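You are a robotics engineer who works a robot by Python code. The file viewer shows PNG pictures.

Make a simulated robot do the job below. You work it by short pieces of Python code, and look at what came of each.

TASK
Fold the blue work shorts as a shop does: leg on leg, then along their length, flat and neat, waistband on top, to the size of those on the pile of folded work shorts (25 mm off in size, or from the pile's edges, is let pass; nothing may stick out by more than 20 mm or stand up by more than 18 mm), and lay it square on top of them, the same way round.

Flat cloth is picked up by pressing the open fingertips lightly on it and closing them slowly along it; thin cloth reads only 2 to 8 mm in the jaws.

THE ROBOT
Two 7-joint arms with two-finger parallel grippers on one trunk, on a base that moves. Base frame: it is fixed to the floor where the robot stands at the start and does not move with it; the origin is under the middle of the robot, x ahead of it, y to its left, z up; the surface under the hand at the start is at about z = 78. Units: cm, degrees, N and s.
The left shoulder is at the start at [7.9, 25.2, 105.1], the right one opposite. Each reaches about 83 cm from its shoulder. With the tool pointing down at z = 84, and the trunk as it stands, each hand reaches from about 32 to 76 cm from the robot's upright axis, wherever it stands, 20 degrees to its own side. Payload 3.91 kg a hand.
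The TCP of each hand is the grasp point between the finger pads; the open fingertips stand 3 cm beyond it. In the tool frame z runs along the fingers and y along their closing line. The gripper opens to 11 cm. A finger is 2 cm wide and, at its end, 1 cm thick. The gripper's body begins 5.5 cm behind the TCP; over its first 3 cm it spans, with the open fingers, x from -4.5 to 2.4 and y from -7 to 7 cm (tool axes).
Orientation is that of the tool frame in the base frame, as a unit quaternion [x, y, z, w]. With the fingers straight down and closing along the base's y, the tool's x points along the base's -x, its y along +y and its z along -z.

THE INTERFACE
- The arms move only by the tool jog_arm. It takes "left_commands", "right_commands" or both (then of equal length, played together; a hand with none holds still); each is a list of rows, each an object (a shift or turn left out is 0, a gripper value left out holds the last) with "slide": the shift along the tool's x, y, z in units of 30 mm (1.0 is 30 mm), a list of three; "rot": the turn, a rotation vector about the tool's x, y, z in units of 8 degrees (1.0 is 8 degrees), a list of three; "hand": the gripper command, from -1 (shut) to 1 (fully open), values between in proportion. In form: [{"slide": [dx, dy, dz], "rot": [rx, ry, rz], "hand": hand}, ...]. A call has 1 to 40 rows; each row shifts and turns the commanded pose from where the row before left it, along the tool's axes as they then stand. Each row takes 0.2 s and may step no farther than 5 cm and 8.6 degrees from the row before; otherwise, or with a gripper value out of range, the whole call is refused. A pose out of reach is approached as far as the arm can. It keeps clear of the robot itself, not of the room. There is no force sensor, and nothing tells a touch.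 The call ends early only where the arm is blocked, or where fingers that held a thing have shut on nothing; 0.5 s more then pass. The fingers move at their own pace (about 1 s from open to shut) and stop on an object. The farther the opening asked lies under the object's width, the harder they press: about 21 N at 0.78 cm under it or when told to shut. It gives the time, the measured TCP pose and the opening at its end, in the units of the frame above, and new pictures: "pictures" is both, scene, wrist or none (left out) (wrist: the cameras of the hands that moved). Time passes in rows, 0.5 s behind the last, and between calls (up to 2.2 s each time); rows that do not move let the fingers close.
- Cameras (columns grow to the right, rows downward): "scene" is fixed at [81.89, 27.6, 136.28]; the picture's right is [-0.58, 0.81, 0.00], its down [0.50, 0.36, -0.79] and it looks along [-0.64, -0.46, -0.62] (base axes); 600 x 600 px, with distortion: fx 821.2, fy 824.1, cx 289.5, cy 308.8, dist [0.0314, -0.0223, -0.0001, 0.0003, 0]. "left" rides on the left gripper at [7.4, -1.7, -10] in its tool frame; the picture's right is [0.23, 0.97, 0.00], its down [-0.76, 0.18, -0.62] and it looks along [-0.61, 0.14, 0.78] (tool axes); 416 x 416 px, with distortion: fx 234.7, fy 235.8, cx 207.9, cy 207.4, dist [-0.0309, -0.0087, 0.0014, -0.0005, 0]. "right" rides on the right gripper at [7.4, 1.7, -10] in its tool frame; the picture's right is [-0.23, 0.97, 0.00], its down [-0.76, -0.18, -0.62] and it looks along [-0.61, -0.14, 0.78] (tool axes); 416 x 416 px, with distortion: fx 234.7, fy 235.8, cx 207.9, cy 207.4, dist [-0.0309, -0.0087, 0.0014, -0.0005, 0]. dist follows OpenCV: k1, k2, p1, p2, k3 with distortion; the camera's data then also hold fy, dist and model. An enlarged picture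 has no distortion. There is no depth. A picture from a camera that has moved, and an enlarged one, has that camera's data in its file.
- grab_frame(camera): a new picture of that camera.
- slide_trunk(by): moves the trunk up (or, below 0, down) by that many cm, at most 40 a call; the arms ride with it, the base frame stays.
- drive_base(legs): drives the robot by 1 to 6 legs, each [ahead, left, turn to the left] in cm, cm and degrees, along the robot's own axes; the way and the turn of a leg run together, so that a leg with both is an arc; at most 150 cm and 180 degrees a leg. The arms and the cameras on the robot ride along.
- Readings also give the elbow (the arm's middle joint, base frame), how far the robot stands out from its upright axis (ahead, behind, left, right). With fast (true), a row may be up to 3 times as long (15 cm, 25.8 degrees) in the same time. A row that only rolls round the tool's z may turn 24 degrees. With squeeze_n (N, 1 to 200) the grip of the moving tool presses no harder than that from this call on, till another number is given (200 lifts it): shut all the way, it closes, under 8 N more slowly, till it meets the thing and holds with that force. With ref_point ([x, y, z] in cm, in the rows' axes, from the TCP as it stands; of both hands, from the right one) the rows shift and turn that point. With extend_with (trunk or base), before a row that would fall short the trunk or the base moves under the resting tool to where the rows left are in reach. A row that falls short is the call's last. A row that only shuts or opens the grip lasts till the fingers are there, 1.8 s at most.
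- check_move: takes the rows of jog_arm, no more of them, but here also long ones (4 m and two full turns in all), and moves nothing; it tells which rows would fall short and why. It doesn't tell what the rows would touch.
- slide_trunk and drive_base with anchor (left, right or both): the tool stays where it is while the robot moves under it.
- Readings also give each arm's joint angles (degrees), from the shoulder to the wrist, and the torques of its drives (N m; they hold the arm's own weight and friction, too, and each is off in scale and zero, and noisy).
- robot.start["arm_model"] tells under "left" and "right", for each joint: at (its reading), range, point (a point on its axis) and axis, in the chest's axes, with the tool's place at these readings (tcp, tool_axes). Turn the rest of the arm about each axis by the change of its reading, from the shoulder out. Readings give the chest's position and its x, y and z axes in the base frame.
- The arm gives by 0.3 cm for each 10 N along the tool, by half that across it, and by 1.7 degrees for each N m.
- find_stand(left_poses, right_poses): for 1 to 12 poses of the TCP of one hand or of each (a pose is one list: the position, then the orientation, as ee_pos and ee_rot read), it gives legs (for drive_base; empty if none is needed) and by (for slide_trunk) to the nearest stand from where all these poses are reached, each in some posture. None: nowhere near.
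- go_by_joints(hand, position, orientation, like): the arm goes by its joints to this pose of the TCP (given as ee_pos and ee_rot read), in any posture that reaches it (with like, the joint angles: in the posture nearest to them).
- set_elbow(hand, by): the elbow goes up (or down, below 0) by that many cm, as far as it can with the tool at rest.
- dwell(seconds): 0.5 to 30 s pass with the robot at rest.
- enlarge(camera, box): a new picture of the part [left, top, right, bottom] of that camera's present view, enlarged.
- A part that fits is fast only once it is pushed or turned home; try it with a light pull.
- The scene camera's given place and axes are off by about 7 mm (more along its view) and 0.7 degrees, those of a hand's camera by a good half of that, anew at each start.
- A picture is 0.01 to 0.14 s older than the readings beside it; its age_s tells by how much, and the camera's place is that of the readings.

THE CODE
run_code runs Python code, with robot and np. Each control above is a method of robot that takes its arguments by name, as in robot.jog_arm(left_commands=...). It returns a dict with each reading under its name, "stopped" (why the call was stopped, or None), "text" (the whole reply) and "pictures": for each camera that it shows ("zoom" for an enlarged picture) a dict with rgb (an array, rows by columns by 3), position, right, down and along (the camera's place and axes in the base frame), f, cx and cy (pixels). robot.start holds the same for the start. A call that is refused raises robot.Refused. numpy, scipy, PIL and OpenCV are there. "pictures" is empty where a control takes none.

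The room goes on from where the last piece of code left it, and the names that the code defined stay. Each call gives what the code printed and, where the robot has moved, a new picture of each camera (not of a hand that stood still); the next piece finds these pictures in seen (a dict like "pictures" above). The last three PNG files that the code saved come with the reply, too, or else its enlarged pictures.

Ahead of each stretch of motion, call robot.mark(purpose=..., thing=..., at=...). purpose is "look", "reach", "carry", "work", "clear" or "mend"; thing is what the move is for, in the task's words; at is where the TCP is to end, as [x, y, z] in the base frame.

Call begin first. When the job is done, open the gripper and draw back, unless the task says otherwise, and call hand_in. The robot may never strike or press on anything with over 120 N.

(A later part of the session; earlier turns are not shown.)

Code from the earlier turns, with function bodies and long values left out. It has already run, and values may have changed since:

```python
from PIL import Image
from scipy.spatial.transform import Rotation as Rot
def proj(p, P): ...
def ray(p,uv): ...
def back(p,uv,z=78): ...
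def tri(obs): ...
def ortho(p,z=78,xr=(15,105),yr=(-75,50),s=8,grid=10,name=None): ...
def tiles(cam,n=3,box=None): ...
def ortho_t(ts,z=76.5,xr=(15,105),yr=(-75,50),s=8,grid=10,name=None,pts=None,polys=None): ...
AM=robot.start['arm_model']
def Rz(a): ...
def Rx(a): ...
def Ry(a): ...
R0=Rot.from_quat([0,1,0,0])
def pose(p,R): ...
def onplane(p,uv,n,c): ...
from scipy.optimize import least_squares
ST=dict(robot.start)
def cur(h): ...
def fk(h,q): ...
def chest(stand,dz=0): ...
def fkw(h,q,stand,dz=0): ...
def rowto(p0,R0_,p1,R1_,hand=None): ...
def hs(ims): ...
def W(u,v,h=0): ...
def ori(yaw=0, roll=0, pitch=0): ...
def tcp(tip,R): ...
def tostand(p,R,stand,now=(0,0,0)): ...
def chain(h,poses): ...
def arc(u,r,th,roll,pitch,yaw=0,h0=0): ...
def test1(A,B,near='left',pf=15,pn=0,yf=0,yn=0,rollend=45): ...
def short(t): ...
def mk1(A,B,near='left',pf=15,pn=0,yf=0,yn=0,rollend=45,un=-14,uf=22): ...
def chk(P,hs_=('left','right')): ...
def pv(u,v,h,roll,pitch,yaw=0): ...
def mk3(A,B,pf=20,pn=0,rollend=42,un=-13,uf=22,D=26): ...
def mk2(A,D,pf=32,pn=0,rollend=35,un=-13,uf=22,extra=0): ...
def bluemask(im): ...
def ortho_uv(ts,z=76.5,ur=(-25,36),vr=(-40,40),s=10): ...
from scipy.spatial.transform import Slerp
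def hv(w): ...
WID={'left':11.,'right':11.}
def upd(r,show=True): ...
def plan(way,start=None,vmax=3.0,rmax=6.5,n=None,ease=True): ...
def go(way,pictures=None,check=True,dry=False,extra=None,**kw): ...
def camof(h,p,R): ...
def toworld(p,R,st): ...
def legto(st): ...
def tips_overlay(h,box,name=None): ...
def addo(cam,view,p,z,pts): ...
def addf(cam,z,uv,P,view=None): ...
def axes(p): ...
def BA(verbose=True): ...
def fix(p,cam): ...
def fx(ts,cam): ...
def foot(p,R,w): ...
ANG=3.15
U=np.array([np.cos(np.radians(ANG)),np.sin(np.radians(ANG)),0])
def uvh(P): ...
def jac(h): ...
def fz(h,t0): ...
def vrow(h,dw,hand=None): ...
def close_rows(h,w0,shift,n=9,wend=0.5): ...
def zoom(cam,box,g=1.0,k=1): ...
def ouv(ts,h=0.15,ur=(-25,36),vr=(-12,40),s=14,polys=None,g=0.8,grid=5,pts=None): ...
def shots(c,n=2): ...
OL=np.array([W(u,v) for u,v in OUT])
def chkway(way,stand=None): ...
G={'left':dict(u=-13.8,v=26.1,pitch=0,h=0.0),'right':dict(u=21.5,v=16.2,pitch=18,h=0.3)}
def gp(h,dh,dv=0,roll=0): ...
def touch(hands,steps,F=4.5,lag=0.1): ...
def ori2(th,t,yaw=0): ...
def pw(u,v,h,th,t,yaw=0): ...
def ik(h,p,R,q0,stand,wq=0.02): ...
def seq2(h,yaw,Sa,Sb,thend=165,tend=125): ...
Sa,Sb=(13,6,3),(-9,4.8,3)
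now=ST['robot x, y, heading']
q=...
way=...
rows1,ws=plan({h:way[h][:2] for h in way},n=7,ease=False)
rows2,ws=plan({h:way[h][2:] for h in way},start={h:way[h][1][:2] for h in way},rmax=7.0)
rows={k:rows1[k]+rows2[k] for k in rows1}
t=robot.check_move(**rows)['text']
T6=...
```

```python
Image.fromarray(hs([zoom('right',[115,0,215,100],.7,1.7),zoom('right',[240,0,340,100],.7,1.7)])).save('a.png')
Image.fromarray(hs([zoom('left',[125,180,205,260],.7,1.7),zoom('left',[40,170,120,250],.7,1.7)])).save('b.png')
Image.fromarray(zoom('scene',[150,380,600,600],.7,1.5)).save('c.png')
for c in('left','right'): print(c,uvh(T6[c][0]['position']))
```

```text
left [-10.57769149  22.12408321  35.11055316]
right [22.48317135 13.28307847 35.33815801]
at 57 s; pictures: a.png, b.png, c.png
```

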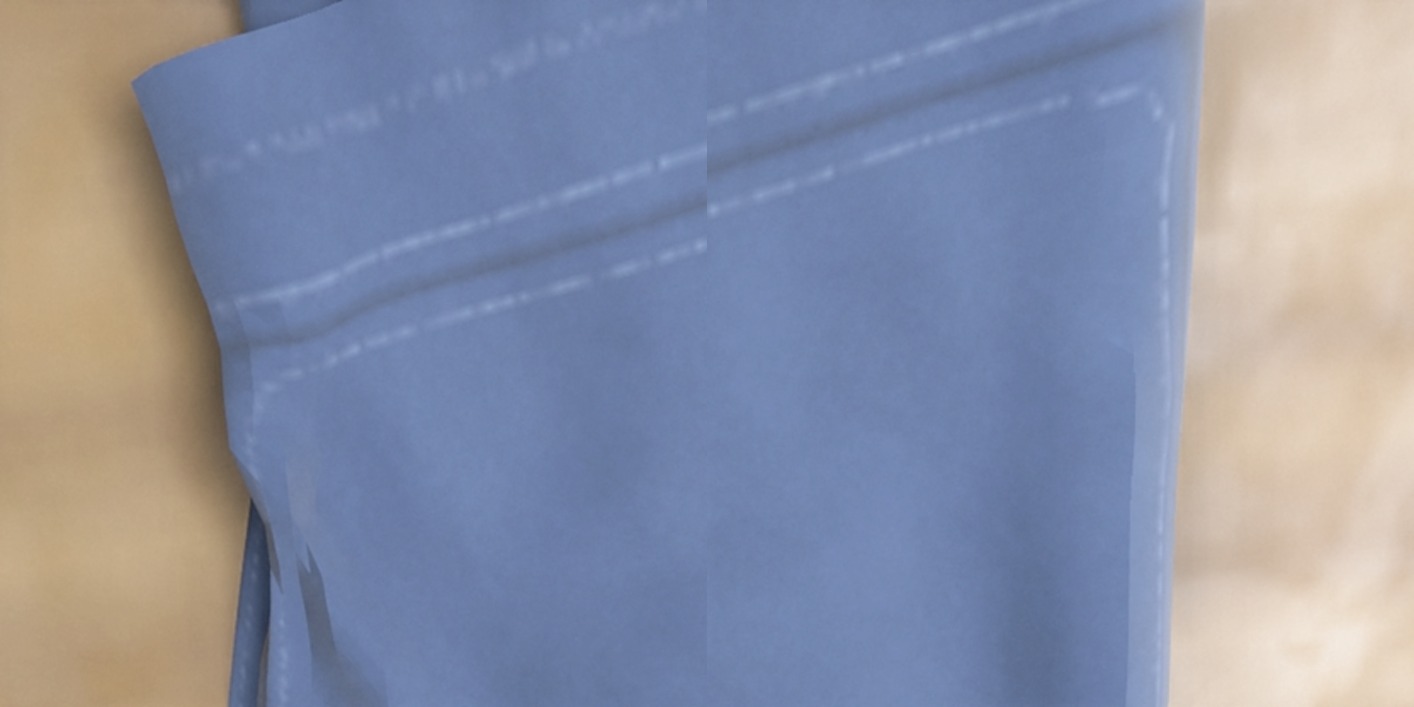

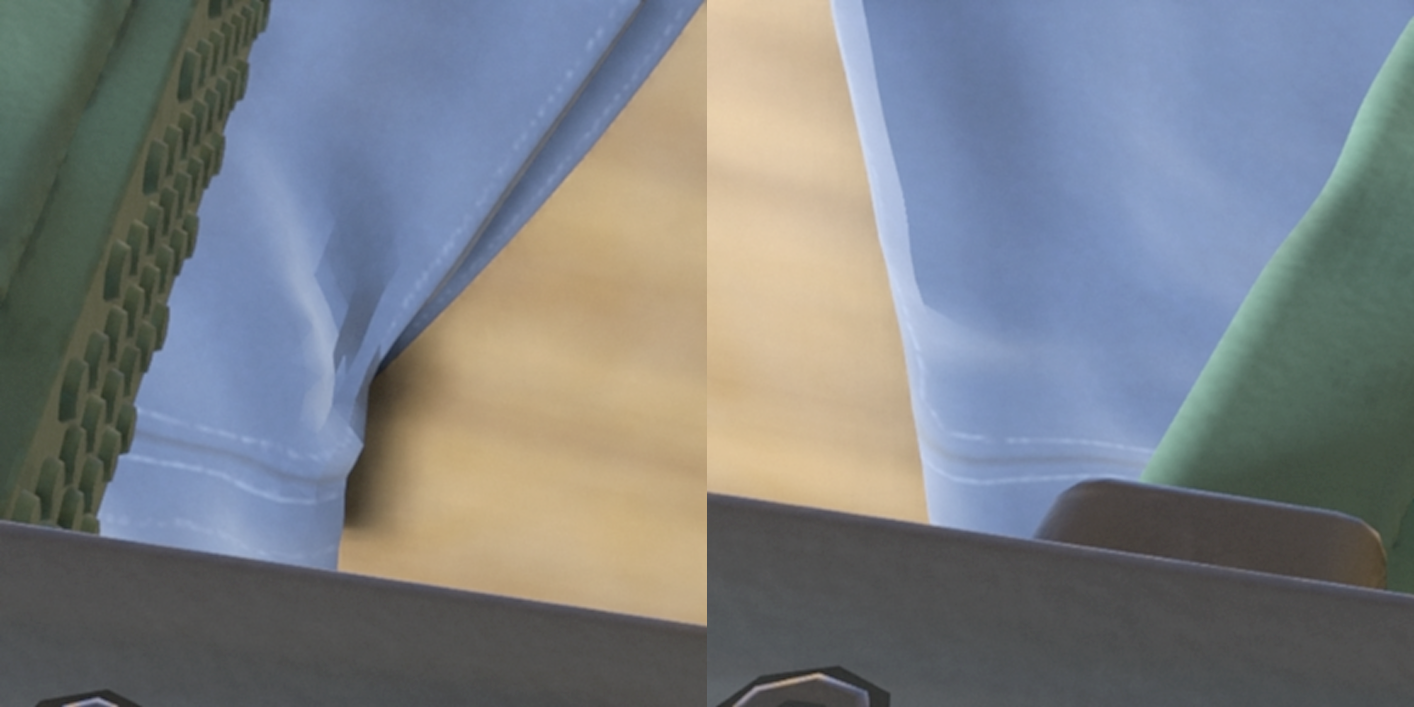

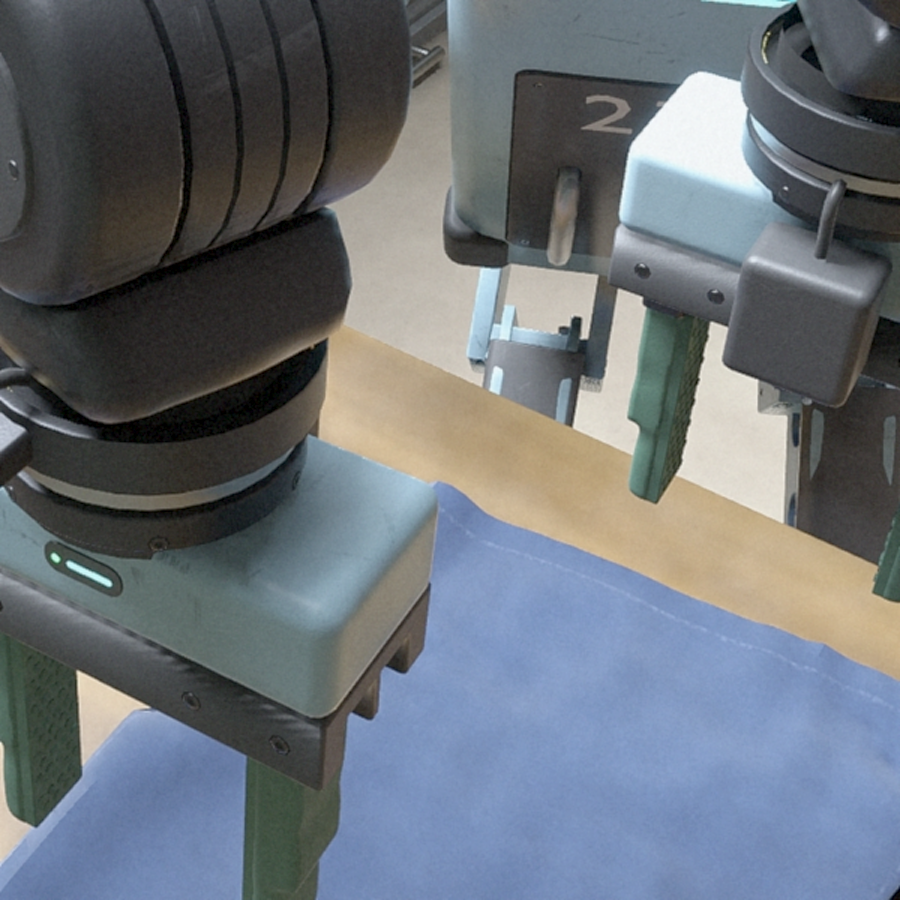

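```python
robot.mark(purpose='reach',thing='blue work shorts, waistband',at=[float(v) for v in pw(26.5,3.5,0.2,0,-6,-180)[0]])
r=upd(robot.drive_base(legs=[legto((12,5,3.15))]))
T7={c:shots(c) for c in('left','right')}
Image.fromarray(hs([ouv(T7[c],h=0.6,polys=[OL]) for c in ('left','right')])).save('b.png')
for c in('left','right'): print(c,uvh(T7[c][0]['position']))
```

```text
stopped: None t 59.0 base [11.59, 4.68, 2.6] chest [17.94, 4.88, 106.2]
left [ 57.15   3.31 102.9 ] tip uvh [ 8.87  7.69 22.  ] w 6.46 q [145.0, 7.2, -87.4, 88.7, 111.6, -95.4, 61.6] tq [24.41, 3.73, 6.71, -3.12, -0.11, -0.05, -0.06] elb [49.11, 32.89, 117.81]
right [ 72.16 -11.24 102.96] tip uvh [23.23 -7.73 22.07] w 5.92 q [143.0, 29.7, -92.8, 77.5, -78.0, 99.4, 68.0] tq [20.82, -1.43, 6.79, -2.63, -0.11, 0.08, 0.02] elb [50.09, -32.62, 115.4]
left [ 1.17904353  8.76998119 35.09079835]
right [ 28.59407318 -11.80376766  35.28880954]
at 59 s; pictures: scene, right, left, b.png
```

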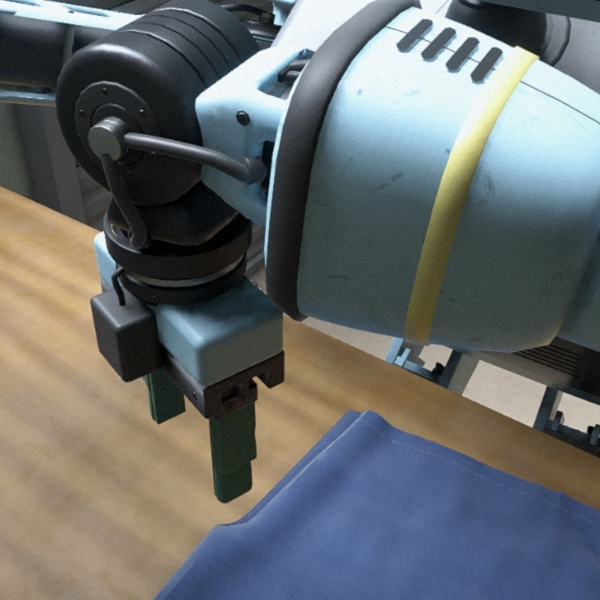

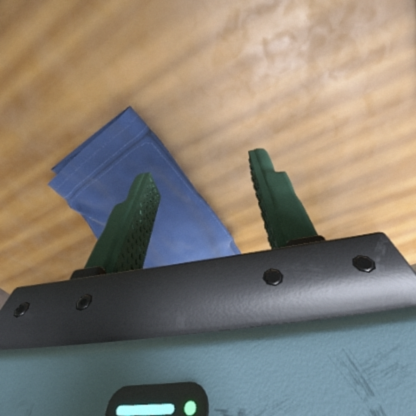

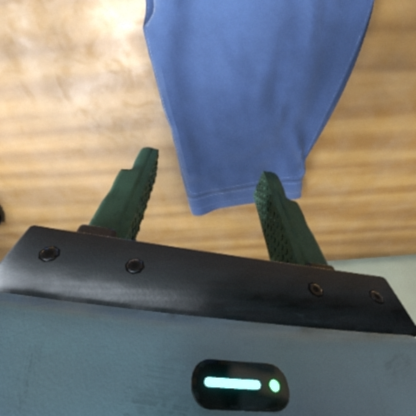

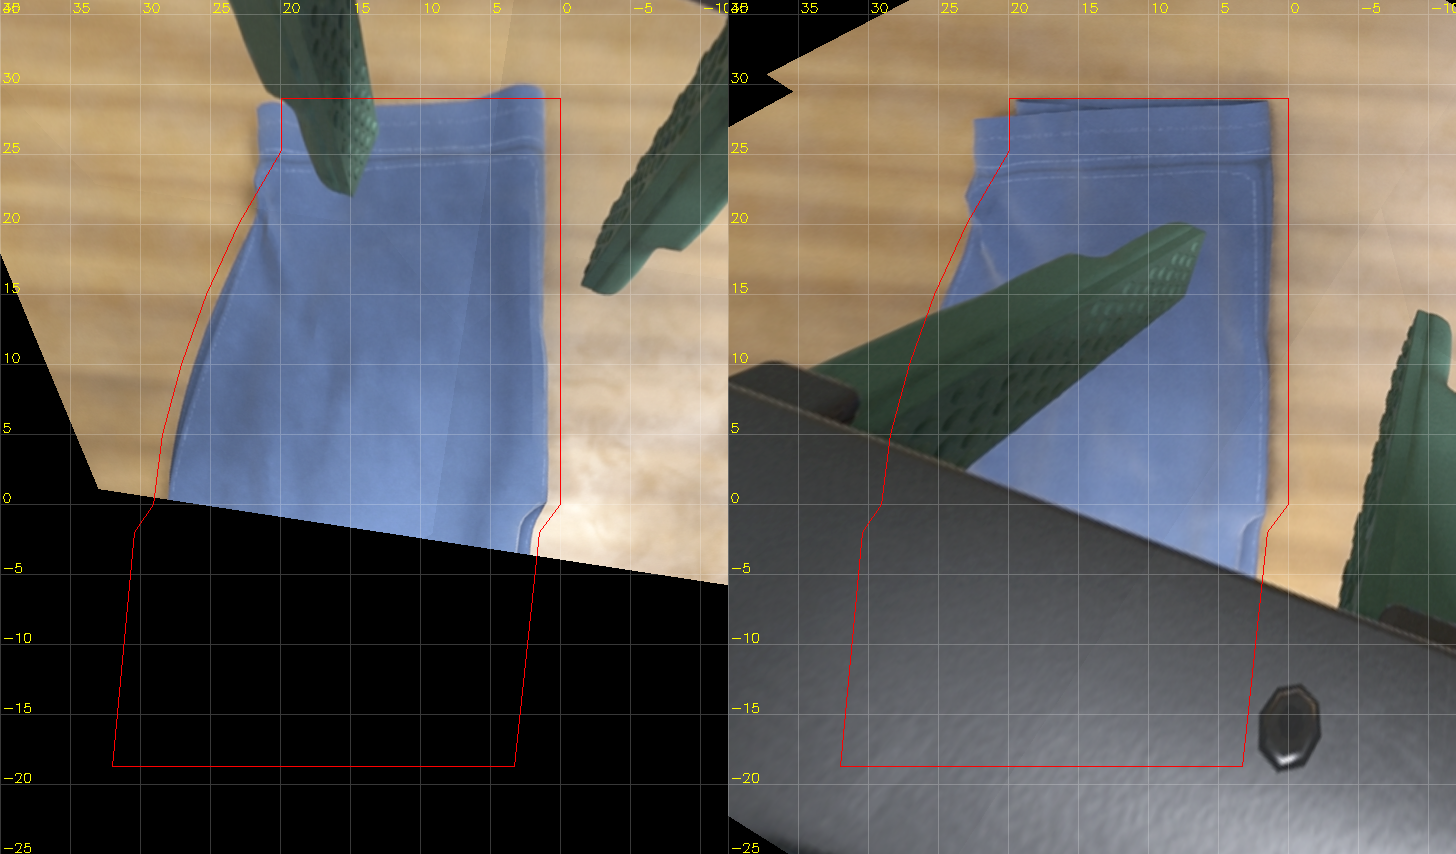

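```python
YAW={'left':0,'right':-180}; SG={'left':1,'right':-1}
def gat(h,u,vin,hin,w,t=None,Dl=0.62):
    sg=SG[h]
    if t is None: t=np.degrees(np.arcsin(Dl/(w+0.7)))
    tr=np.radians(t)
    return pw(u,vin+sg*w/2*np.cos(tr),hin-w/2*np.sin(tr),0,sg*t,YAW[h])
UL,UR=26.0,26.8; VL,VR=14.0,6.2; WL,WR=7.7,5.5
now=ST['robot x, y, heading']; Sb=(now[0]-24*U[0],now[1]-24*U[1],now[2])
L=[pw(19,15,13,0,2,-8),gat('left',UL,VL,3.5,WL),gat('left',UL,VL,.5,WL),gat('left',UL,VL,.5,WL),gat('left',UL,VL,.5,4),gat('left',UL,VL,.5,1.7)]
Rr=[pw(25.5,-1,13,0,-2,-187),gat('right',UR,VR,3.5,WR),gat('right',UR,VR,.5,WR),gat('right',UR,VR,.5,1.7),gat('right',UR,VR,1.0,1.7,22),gat('right',UR,VR,1.2,1.7,28)]
print(robot.check_move(left_commands=chain('left',L),right_commands=chain('right',Rr))['text'])
def pr(h,u,v,hh,roll,t,pitch=0):
    # tool leans outward by t, then rolls about its own axis in the sense of the flip
    R=Rz(ANG)*Ry(-pitch)*Rx(-SG[h]*t)*Rz(-SG[h]*roll)*Rz(YAW[h])*R0
    return tcp(W(u,v,hh),R),R
print(pr('left',0,0,0,90,90)[1].apply(np.eye(3)).round(2), ori2(90,90).apply(np.eye(3)).round(2))
print(pr('right',0,0,0,90,90)[1].apply(np.eye(3)).round(2), ori2(90,-90,-180).apply(np.eye(3)).round(2))
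```

```text
every row is in reach
[[-0.    0.   -1.  ]
 [ 1.    0.05 -0.  ]
 [ 0.05 -1.   -0.  ]] [[-0.    0.   -1.  ]
 [ 1.    0.05 -0.  ]
 [ 0.05 -1.   -0.  ]]
[[ 0.    0.    1.  ]
 [ 1.    0.05 -0.  ]
 [-0.05  1.   -0.  ]] [[ 0.   -0.    1.  ]
 [ 1.    0.05 -0.  ]
 [-0.05  1.    0.  ]]
at 59 s; pictures: scene
```

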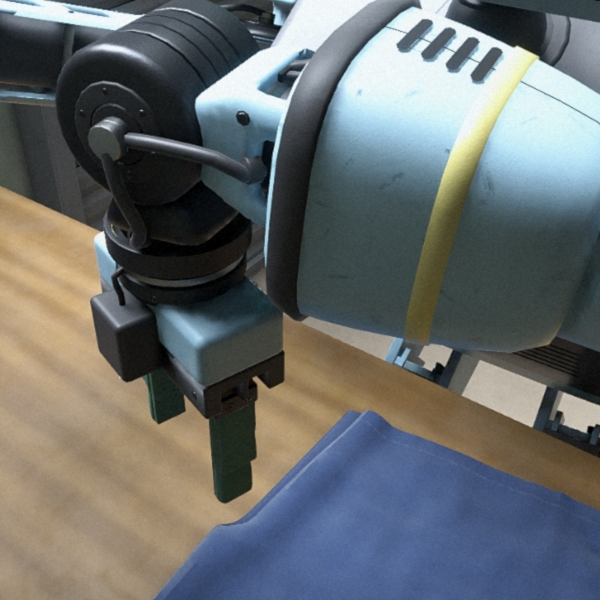

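```python
pl=fix(robot.start['pictures']['left'],'left'); p0=np.array(robot.start['left_ee_pos']); Rs=Rot.from_quat(robot.start['left_ee_rot'])
o=Rs.inv().apply(pl['position']-p0)
for uv in [(33,226),(381,275)]:
    d=Rs.inv().apply(ray(pl,[uv])[0]); print((o+d*(-5.5-o[2])/d[2]).round(2))
def track(h,q,poses,stand,n=6):
    p,Rm,_=fkw(h,q,stand); R=Rot.from_matrix(Rm); out=[]
    for p1,R1 in poses:
        sl=Slerp([0,1],Rot.concatenate([R,R1]))
        for f in np.linspace(0,1,n+1)[1:]: q,e,pts=ik(h,p+(p1-p)*f,sl(f),q,stand)
        p,R=p1,R1; out.append((q,e,pts))
    return out
o=track('left',np.array([146.3,-3.5,-82.4,101,114.8,-85.3,84.1]),[pv(-13.3,19.5,15,18,0),pv(-13.4,25,7.5,32,0),pv(-13.4,27.2,2.8,42,0)],(2.04,3.51,25))
print(o[-1][0].round(),o[-1][2][3].round(),'seen 108,44.5,-88,122,104,-55,47  elbow 12,59,98.6')
FL=[(25.3,5.5,5,38),(21.5,12.5,28,55),(13.7,19.5,65,62)]
FB=[(-17.5,11.5,125,60),(-21.3,5.5,150,57),(-22.8,3.0,160,55)]
def flip(h,S_,v): return [pr(h,u,v,hh,ro,t) for u,hh,ro,t in S_]
PP={}
for h,G_,v in(('left',L,14.5),('right',Rr,5.9)):
    PP[h]=G_+flip(h,FL,v)+[tostand(*a,Sb,now) for a in flip(h,FB,v)]
    for q,e,pts in track(h,np.array(ST[h+'_joint angles']),PP[h],now)[5:]: print(h,q.round(),round(e,2),'elb',pts[3].round(),'wr',pts[5].round())
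print(robot.check_move(left_commands=chain('left',PP['left']),right_commands=chain('right',PP['right']))['text'])
```

```text
[ 2.19 -5.46 -5.5 ]
[ 2.44  5.31 -5.5 ]
[108.  44. -89. 123. 103. -54.  48.] [13. 59. 99.] seen 108,44.5,-88,122,104,-55,47  elbow 12,59,98.6
left [120.  15. -96.  65. 100. -72.  49.] 0.0 elb [ 51.  38. 103.] wr [74. 17. 99.]
left [115.  27. -84.  74. 110. -63.  36.] 0.0 elb [ 48.  44. 101.] wr [ 72.  25. 101.]
left [109.  36. -72.  88. 117. -58.  13.] 0.0 elb [45. 49. 99.] wr [ 68.  29. 103.]
left [106.  45. -63. 108. 116. -54. -11.] 0.0 elb [42. 53. 99.] wr [ 61.  30. 108.]
left [ 92.  50. -62. 124. 101. -48. -65.] 0.0 elb [38. 55. 94.] wr [ 53.  29. 100.]
left [ 85.  52. -67. 129.  90. -44. -86.] 0.0 elb [36. 56. 92.] wr [50. 28. 95.]
left [ 84.  52. -70. 131.  85. -44. -94.] 0.0 elb [35. 56. 92.] wr [48. 28. 94.]
right [114.  22. -86.  66. -76.  68.  39.] 0.0 elb [ 53. -29. 100.] wr [76. -8. 98.]
right [113.  28. -81.  74. -71.  66.  34.] 0.0 elb [ 52. -32. 100.] wr [ 74. -11. 101.]
right [107.  37. -69.  87. -63.  61.  11.] 0.0 elb [ 49. -37.  98.] wr [ 71. -16. 103.]
right [103.  46. -59. 108. -63.  58. -14.] 0.0 elb [ 46. -41.  98.] wr [ 63. -18. 108.]
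right [ 88.  52. -57. 123. -75.  52. -69.] 0.0 elb [ 41. -44.  93.] wr [ 56. -18. 100.]
right [ 80.  54. -60. 129. -85.  48. -93.] 0.0 elb [ 39. -45.  92.] wr [ 52. -17.  95.]
right [  78.   55.  -63.  131.  -91.   47. -101.] 0.0 elb [ 38. -45.  91.] wr [ 51. -17.  94.]
every row is in reach
at 59 s; pictures: scene
```

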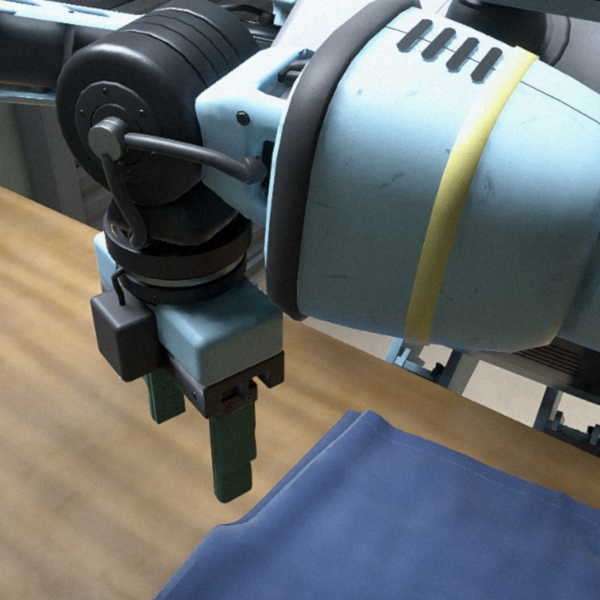

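```python
way={'left':[(*L[0],7.2),(*L[1],WL)],'right':[(*Rr[0],5.7),(*Rr[1],WR)]}
r=go(way)
T8={c:shots(c) for c in('left','right')}
Image.fromarray(hs([zoom('left',[0,0,330,330],.6,1.7),zoom('right',[0,0,330,330],.6,1.7)])).save('a.png')
Image.fromarray(hs([ouv(T8[c],h=1.0,ur=(15,35),vr=(-5,28),s=24,polys=[OL]+foot(*cur(c),ST[c+'_width'])) for c in ('left','right')])).save('b.png')
for c in('left','right'): print(c,uvh(T8[c][0]['position']))
```

```text
stopped: None t 61.7 base [11.61, 4.68, 2.5] chest [17.94, 4.9, 106.18]
left [73.71 14.59 84.1 ] tip uvh [26.01 17.83  3.21] w 7.62 q [125.4, 13.7, -98.6, 65.3, 98.2, -80.7, 51.2] tq [31.91, 0.73, 6.53, -1.31, -0.07, 0.07, -0.01] elb [51.11, 36.79, 106.09]
right [75.32 -0.23 84.13] tip uvh [26.8   3.45  3.24] w 5.62 q [123.1, 14.8, -94.4, 63.6, -84.1, 82.1, 48.3] tq [22.85, 0.34, 6.7, -1.0, -0.1, -0.08, 0.07] elb [54.0, -24.21, 105.0]
 err left [ 0.01 -0.01 -0.01] [0.1  0.12 0.06]
 err right [ 0.   -0.    0.02] [-0.24  0.08 -0.39]
left [18.5927577  16.96885724 16.4265488 ]
right [34.10663588  0.17293861 15.72172157]
at 62 s; pictures: scene, right, left, a.png, b.png
```

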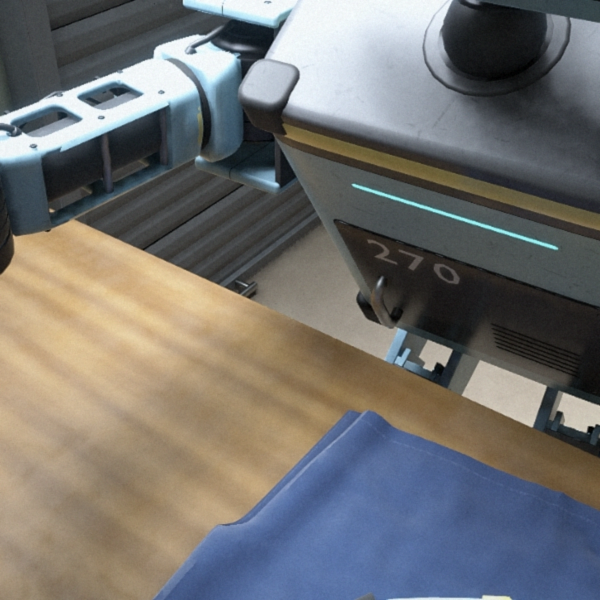

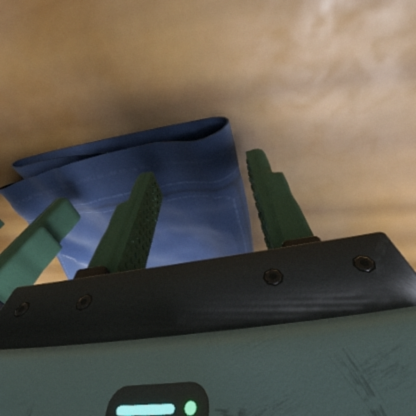

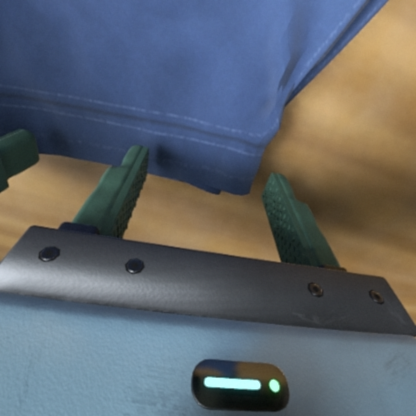

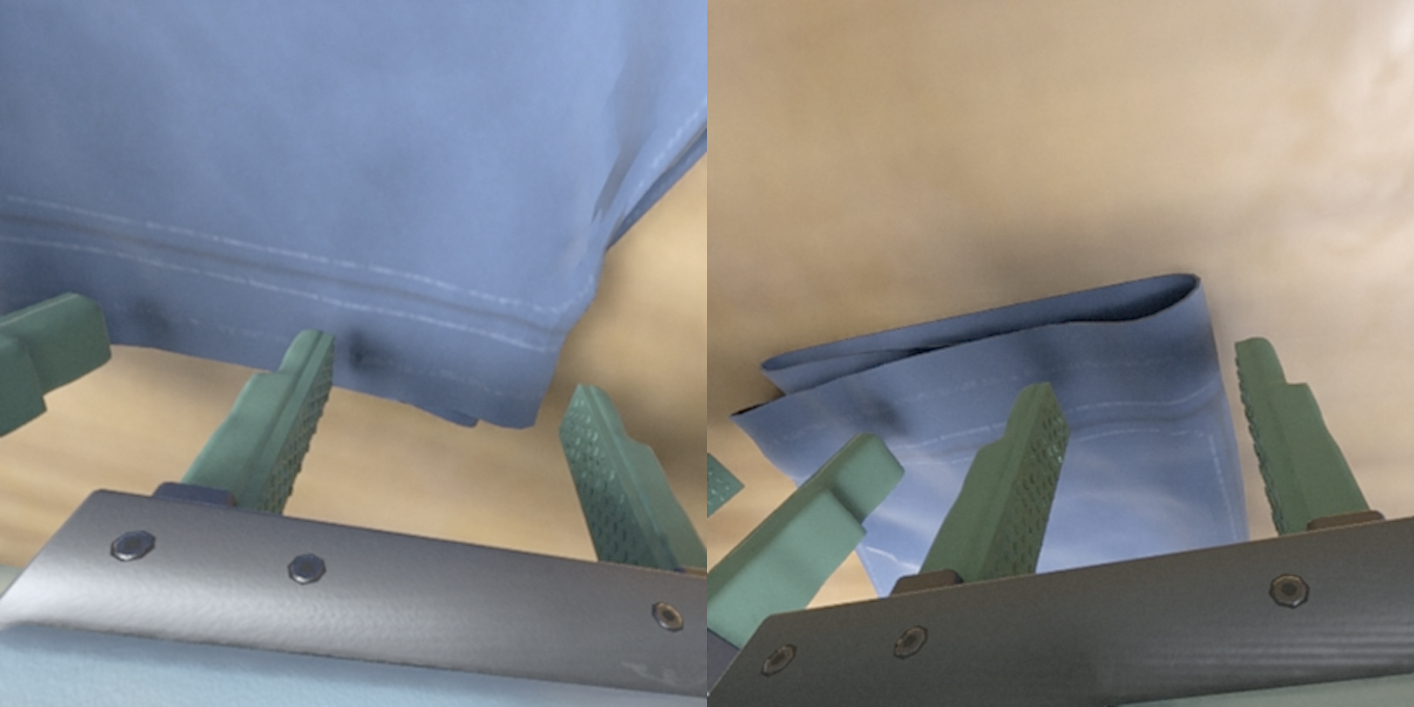

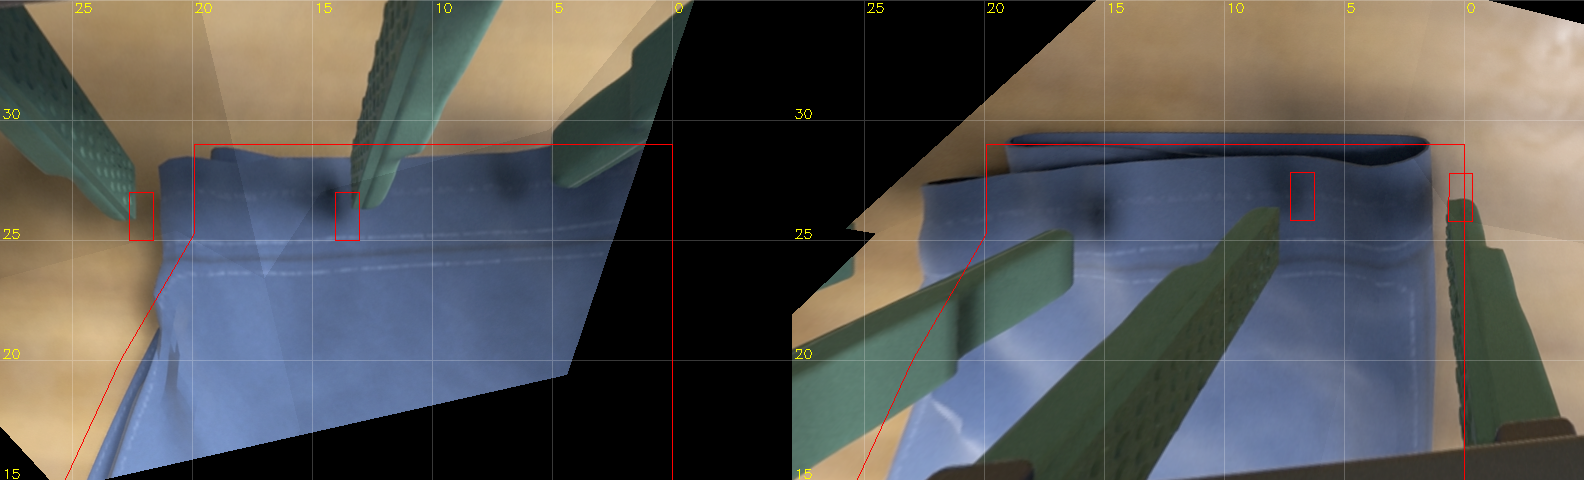

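```python
UL,UR=25.8,25.8; VL,VR=14.05,6.5; WL,WR=7.62,5.62
way={'left':[gat('left',UL,VL,2.2,WL),gat('left',UL,VL,0.95,WL)],'right':[gat('right',UR,VR,2.2,WR),gat('right',UR,VR,0.95,WR)]}
r=go(way,vmax=1.0)
TQ0={h:np.array(ST[h+'_joint torques']) for h in G}
P0={h:cur(h) for h in G}
touch(['left','right'],[0.3,0.2,0.15,0.15,0.12],F=3.5,lag=0.13)
for h in G: print(h,np.round(np.array(ST[h+'_joint torques'])-TQ0[h],2),ST[h+'_width'],np.round(np.degrees((cur(h)[1]*P0[h][1].inv()).as_rotvec()),2))
Image.fromarray(hs([zoom('left',[80,40,330,290],.6,1.7),zoom('right',[80,40,330,290],.6,1.7)])).save('a.png')
```

```text
stopped: None t 63.1 base [11.61, 4.68, 2.5] chest [17.93, 4.91, 106.18]
left [73.48 14.56 81.55] tip uvh [25.79 17.8   0.66] w 7.62 q [122.9, 14.1, -98.9, 66.1, 96.3, -78.2, 51.6] tq [30.87, 0.95, 6.87, -1.17, -0.05, 0.03, -0.11] elb [51.0, 37.02, 104.67]
right [ 7.431e+01 -1.000e-02  8.158e+01] tip uvh [25.8   3.73  0.69] w 5.62 q [121.0, 15.7, -95.4, 66.5, -85.7, 79.7, 49.8] tq [22.59, -0.77, 6.6, -1.1, 0.01, 0.07, 0.05] elb [53.92, -24.71, 103.69]
 err left [-0.02 -0.04 -0.01] [-0.19 -0.23  0.07]
 err right [0.01 0.03 0.02] [-0.12  0.06  0.18]
left down 0.3 tip [25.8  17.82  0.44] lag 0.08 F 1.4 None
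right down 0.3 tip [25.81  3.73  0.4 ] lag 0.01 F 0.2 None
left down 0.5 tip [25.8  17.83  0.2 ] lag 0.04 F 1.0 None
right down 0.5 tip [25.81  3.74  0.23] lag 0.04 F 0.8 None
left down 0.65 tip [25.77 17.8   0.12] lag 0.11 F 3.0 None
right down 0.65 tip [25.79  3.71  0.14] lag 0.1 F 2.5 None
left down 0.8 tip [25.77 17.79  0.08] lag 0.22 F 5.2 None
right down 0.8 tip [25.8   3.71  0.14] lag 0.25 F 6.3 None
left [-3.01 -1.53 -1.36  0.38 -0.06 -0.19  0.07] 7.62 [-0.11 -0.12  0.  ]
right [-4.06 -0.33 -1.71  0.07 -0.04 -0.15  0.  ] 5.62 [ 0.12 -0.11 -0.01]
at 65 s; pictures: scene, right, left, a.png
```

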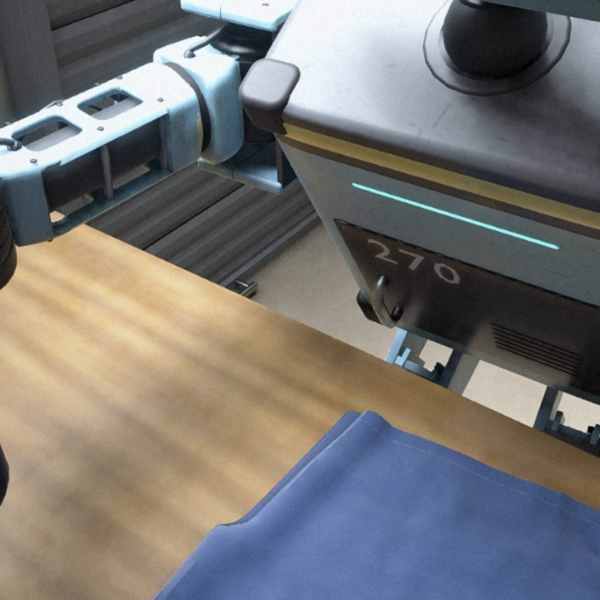

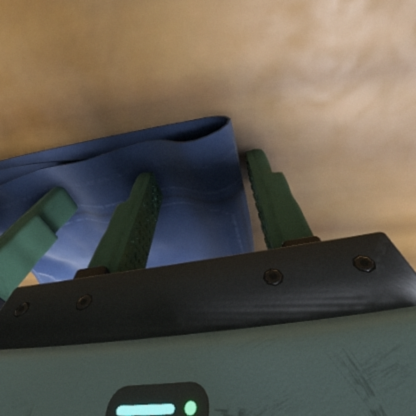

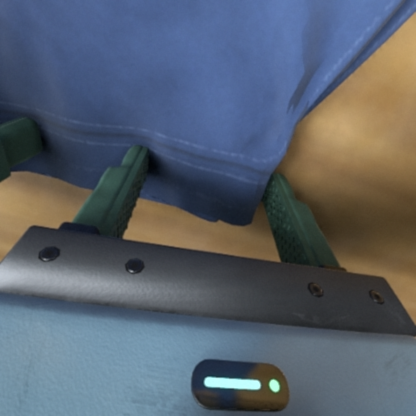

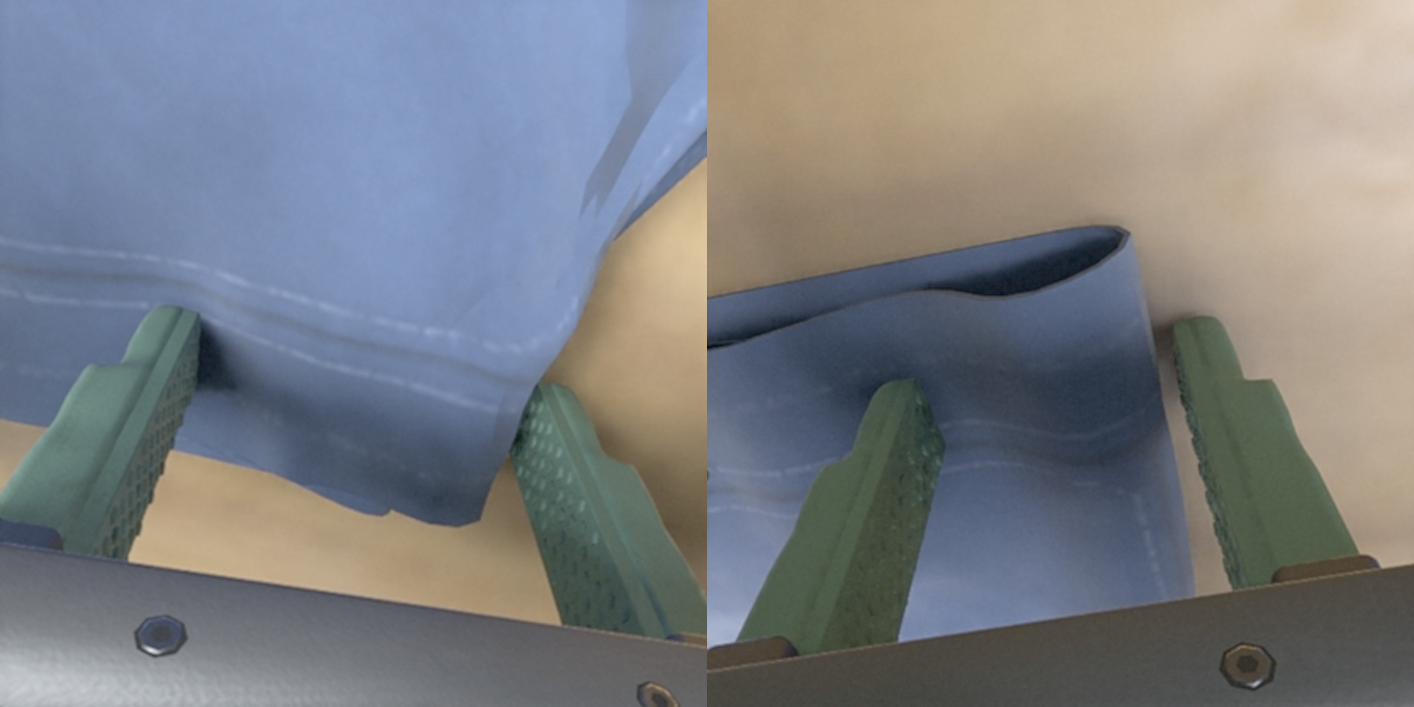

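```python
def gather_rows(h,u,vin,w0,n,w1=1.6,Dl=0.62):
    ws=np.linspace(w0,w1,n+1); P=[gat(h,u,vin,0.2,w,Dl=Dl) for w in ws]
    return [rowto(*P[i],*P[i+1],hv(ws[i+1])) for i in range(n)]
rl=gather_rows('left',UL,VL,WL,14); rr=gather_rows('right',UR,VR,WR,11)
rr=[{'slide':[0,0,0]}]*3+rr
tail=[{'hand':hv(1.2)},{'hand':-1.0},{'hand':-1.0}]
r=upd(robot.jog_arm(left_commands=rl+tail,right_commands=rr+tail)); WID.update(left=0,right=0)
print([fz(h,TQ0[h]) for h in G])
Image.fromarray(hs([zoom('left',[60,40,310,290],.6,1.7),zoom('right',[60,40,310,290],.6,1.7)])).save('a.png')
```

```text
stopped: None t 74.3 base [11.61, 4.68, 2.5] chest [17.84, 4.88, 106.17]
left [73.56 12.19 80.97] tip uvh [25.74 14.84  0.18] w 1.08 q [119.6, 16.0, -95.2, 66.8, 99.7, -70.9, 49.0] tq [27.71, -0.82, 5.64, -0.13, 0.03, 0.33, -0.1] elb [50.8, 37.99, 102.91]
right [74.21  1.36 81.05] tip uvh [25.8   5.62  0.26] w 0.78 q [117.5, 18.5, -91.2, 68.1, -83.3, 73.5, 47.3] tq [18.82, -1.69, 5.52, -0.29, 0.2, -0.32, -0.01] elb [53.6, -26.29, 101.91]
[3.3768311204692605, 3.296539968752776]
at 74 s; pictures: scene, right, left, a.png
```

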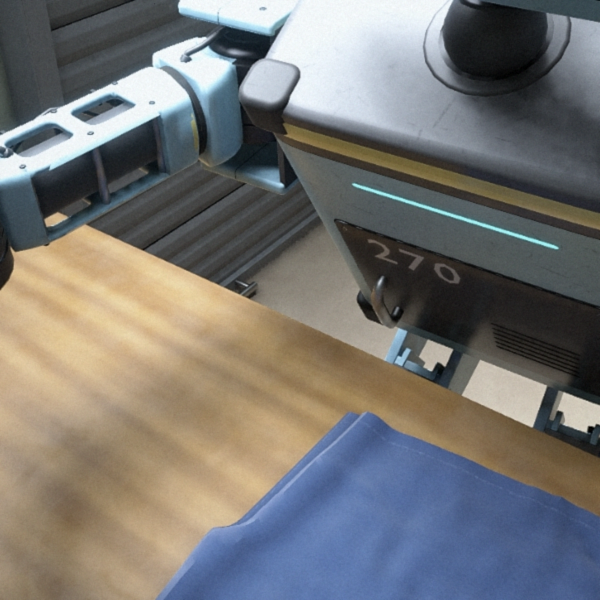

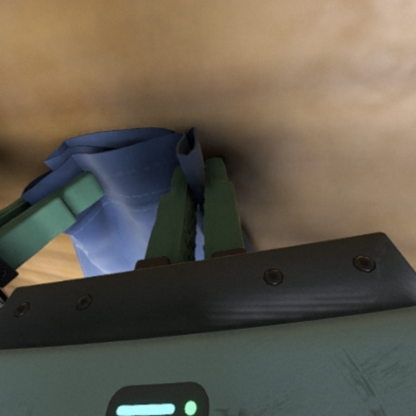

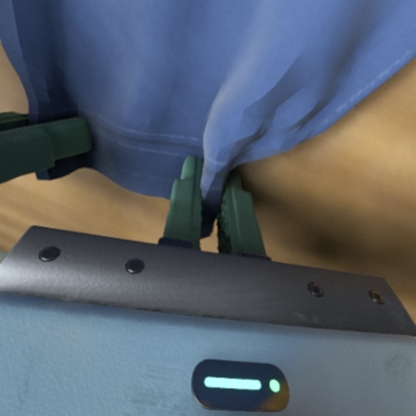

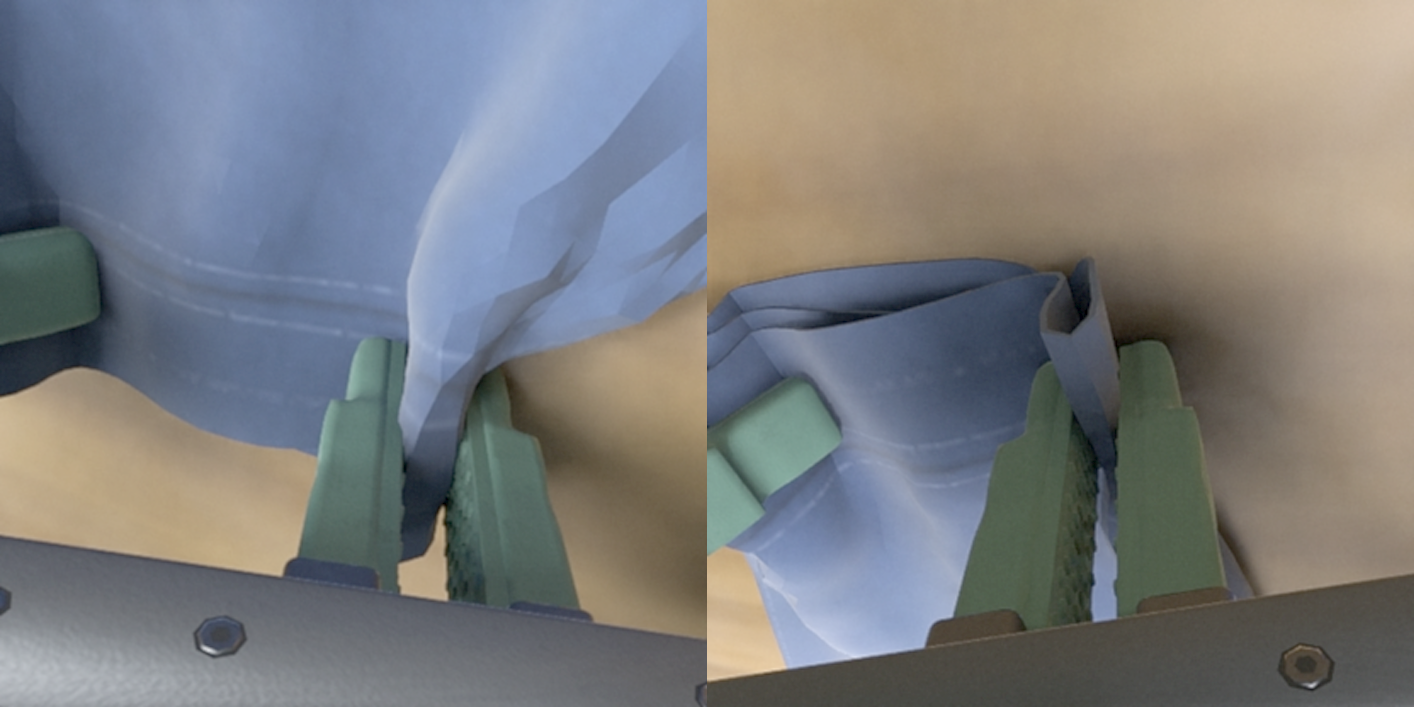

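```python
Image.fromarray(hs([zoom('right',[0,105,130,235],.5,1.9),zoom('right',[130,105,240,215],.5,1.9)])).save('a.png')
Image.fromarray(hs([zoom('left',[0,85,130,215],.5,1.9),zoom('left',[160,120,290,250],.5,1.9)])).save('b.png')
T9={c:shots(c) for c in('left','right')}
Image.fromarray(hs([ouv(T9[c],h=0.6,ur=(12,35),vr=(-5,28),s=24,polys=[OL]) for c in ('left','right')])).save('c.png')
```

```text
at 74 s; pictures: a.png, b.png, c.png
```

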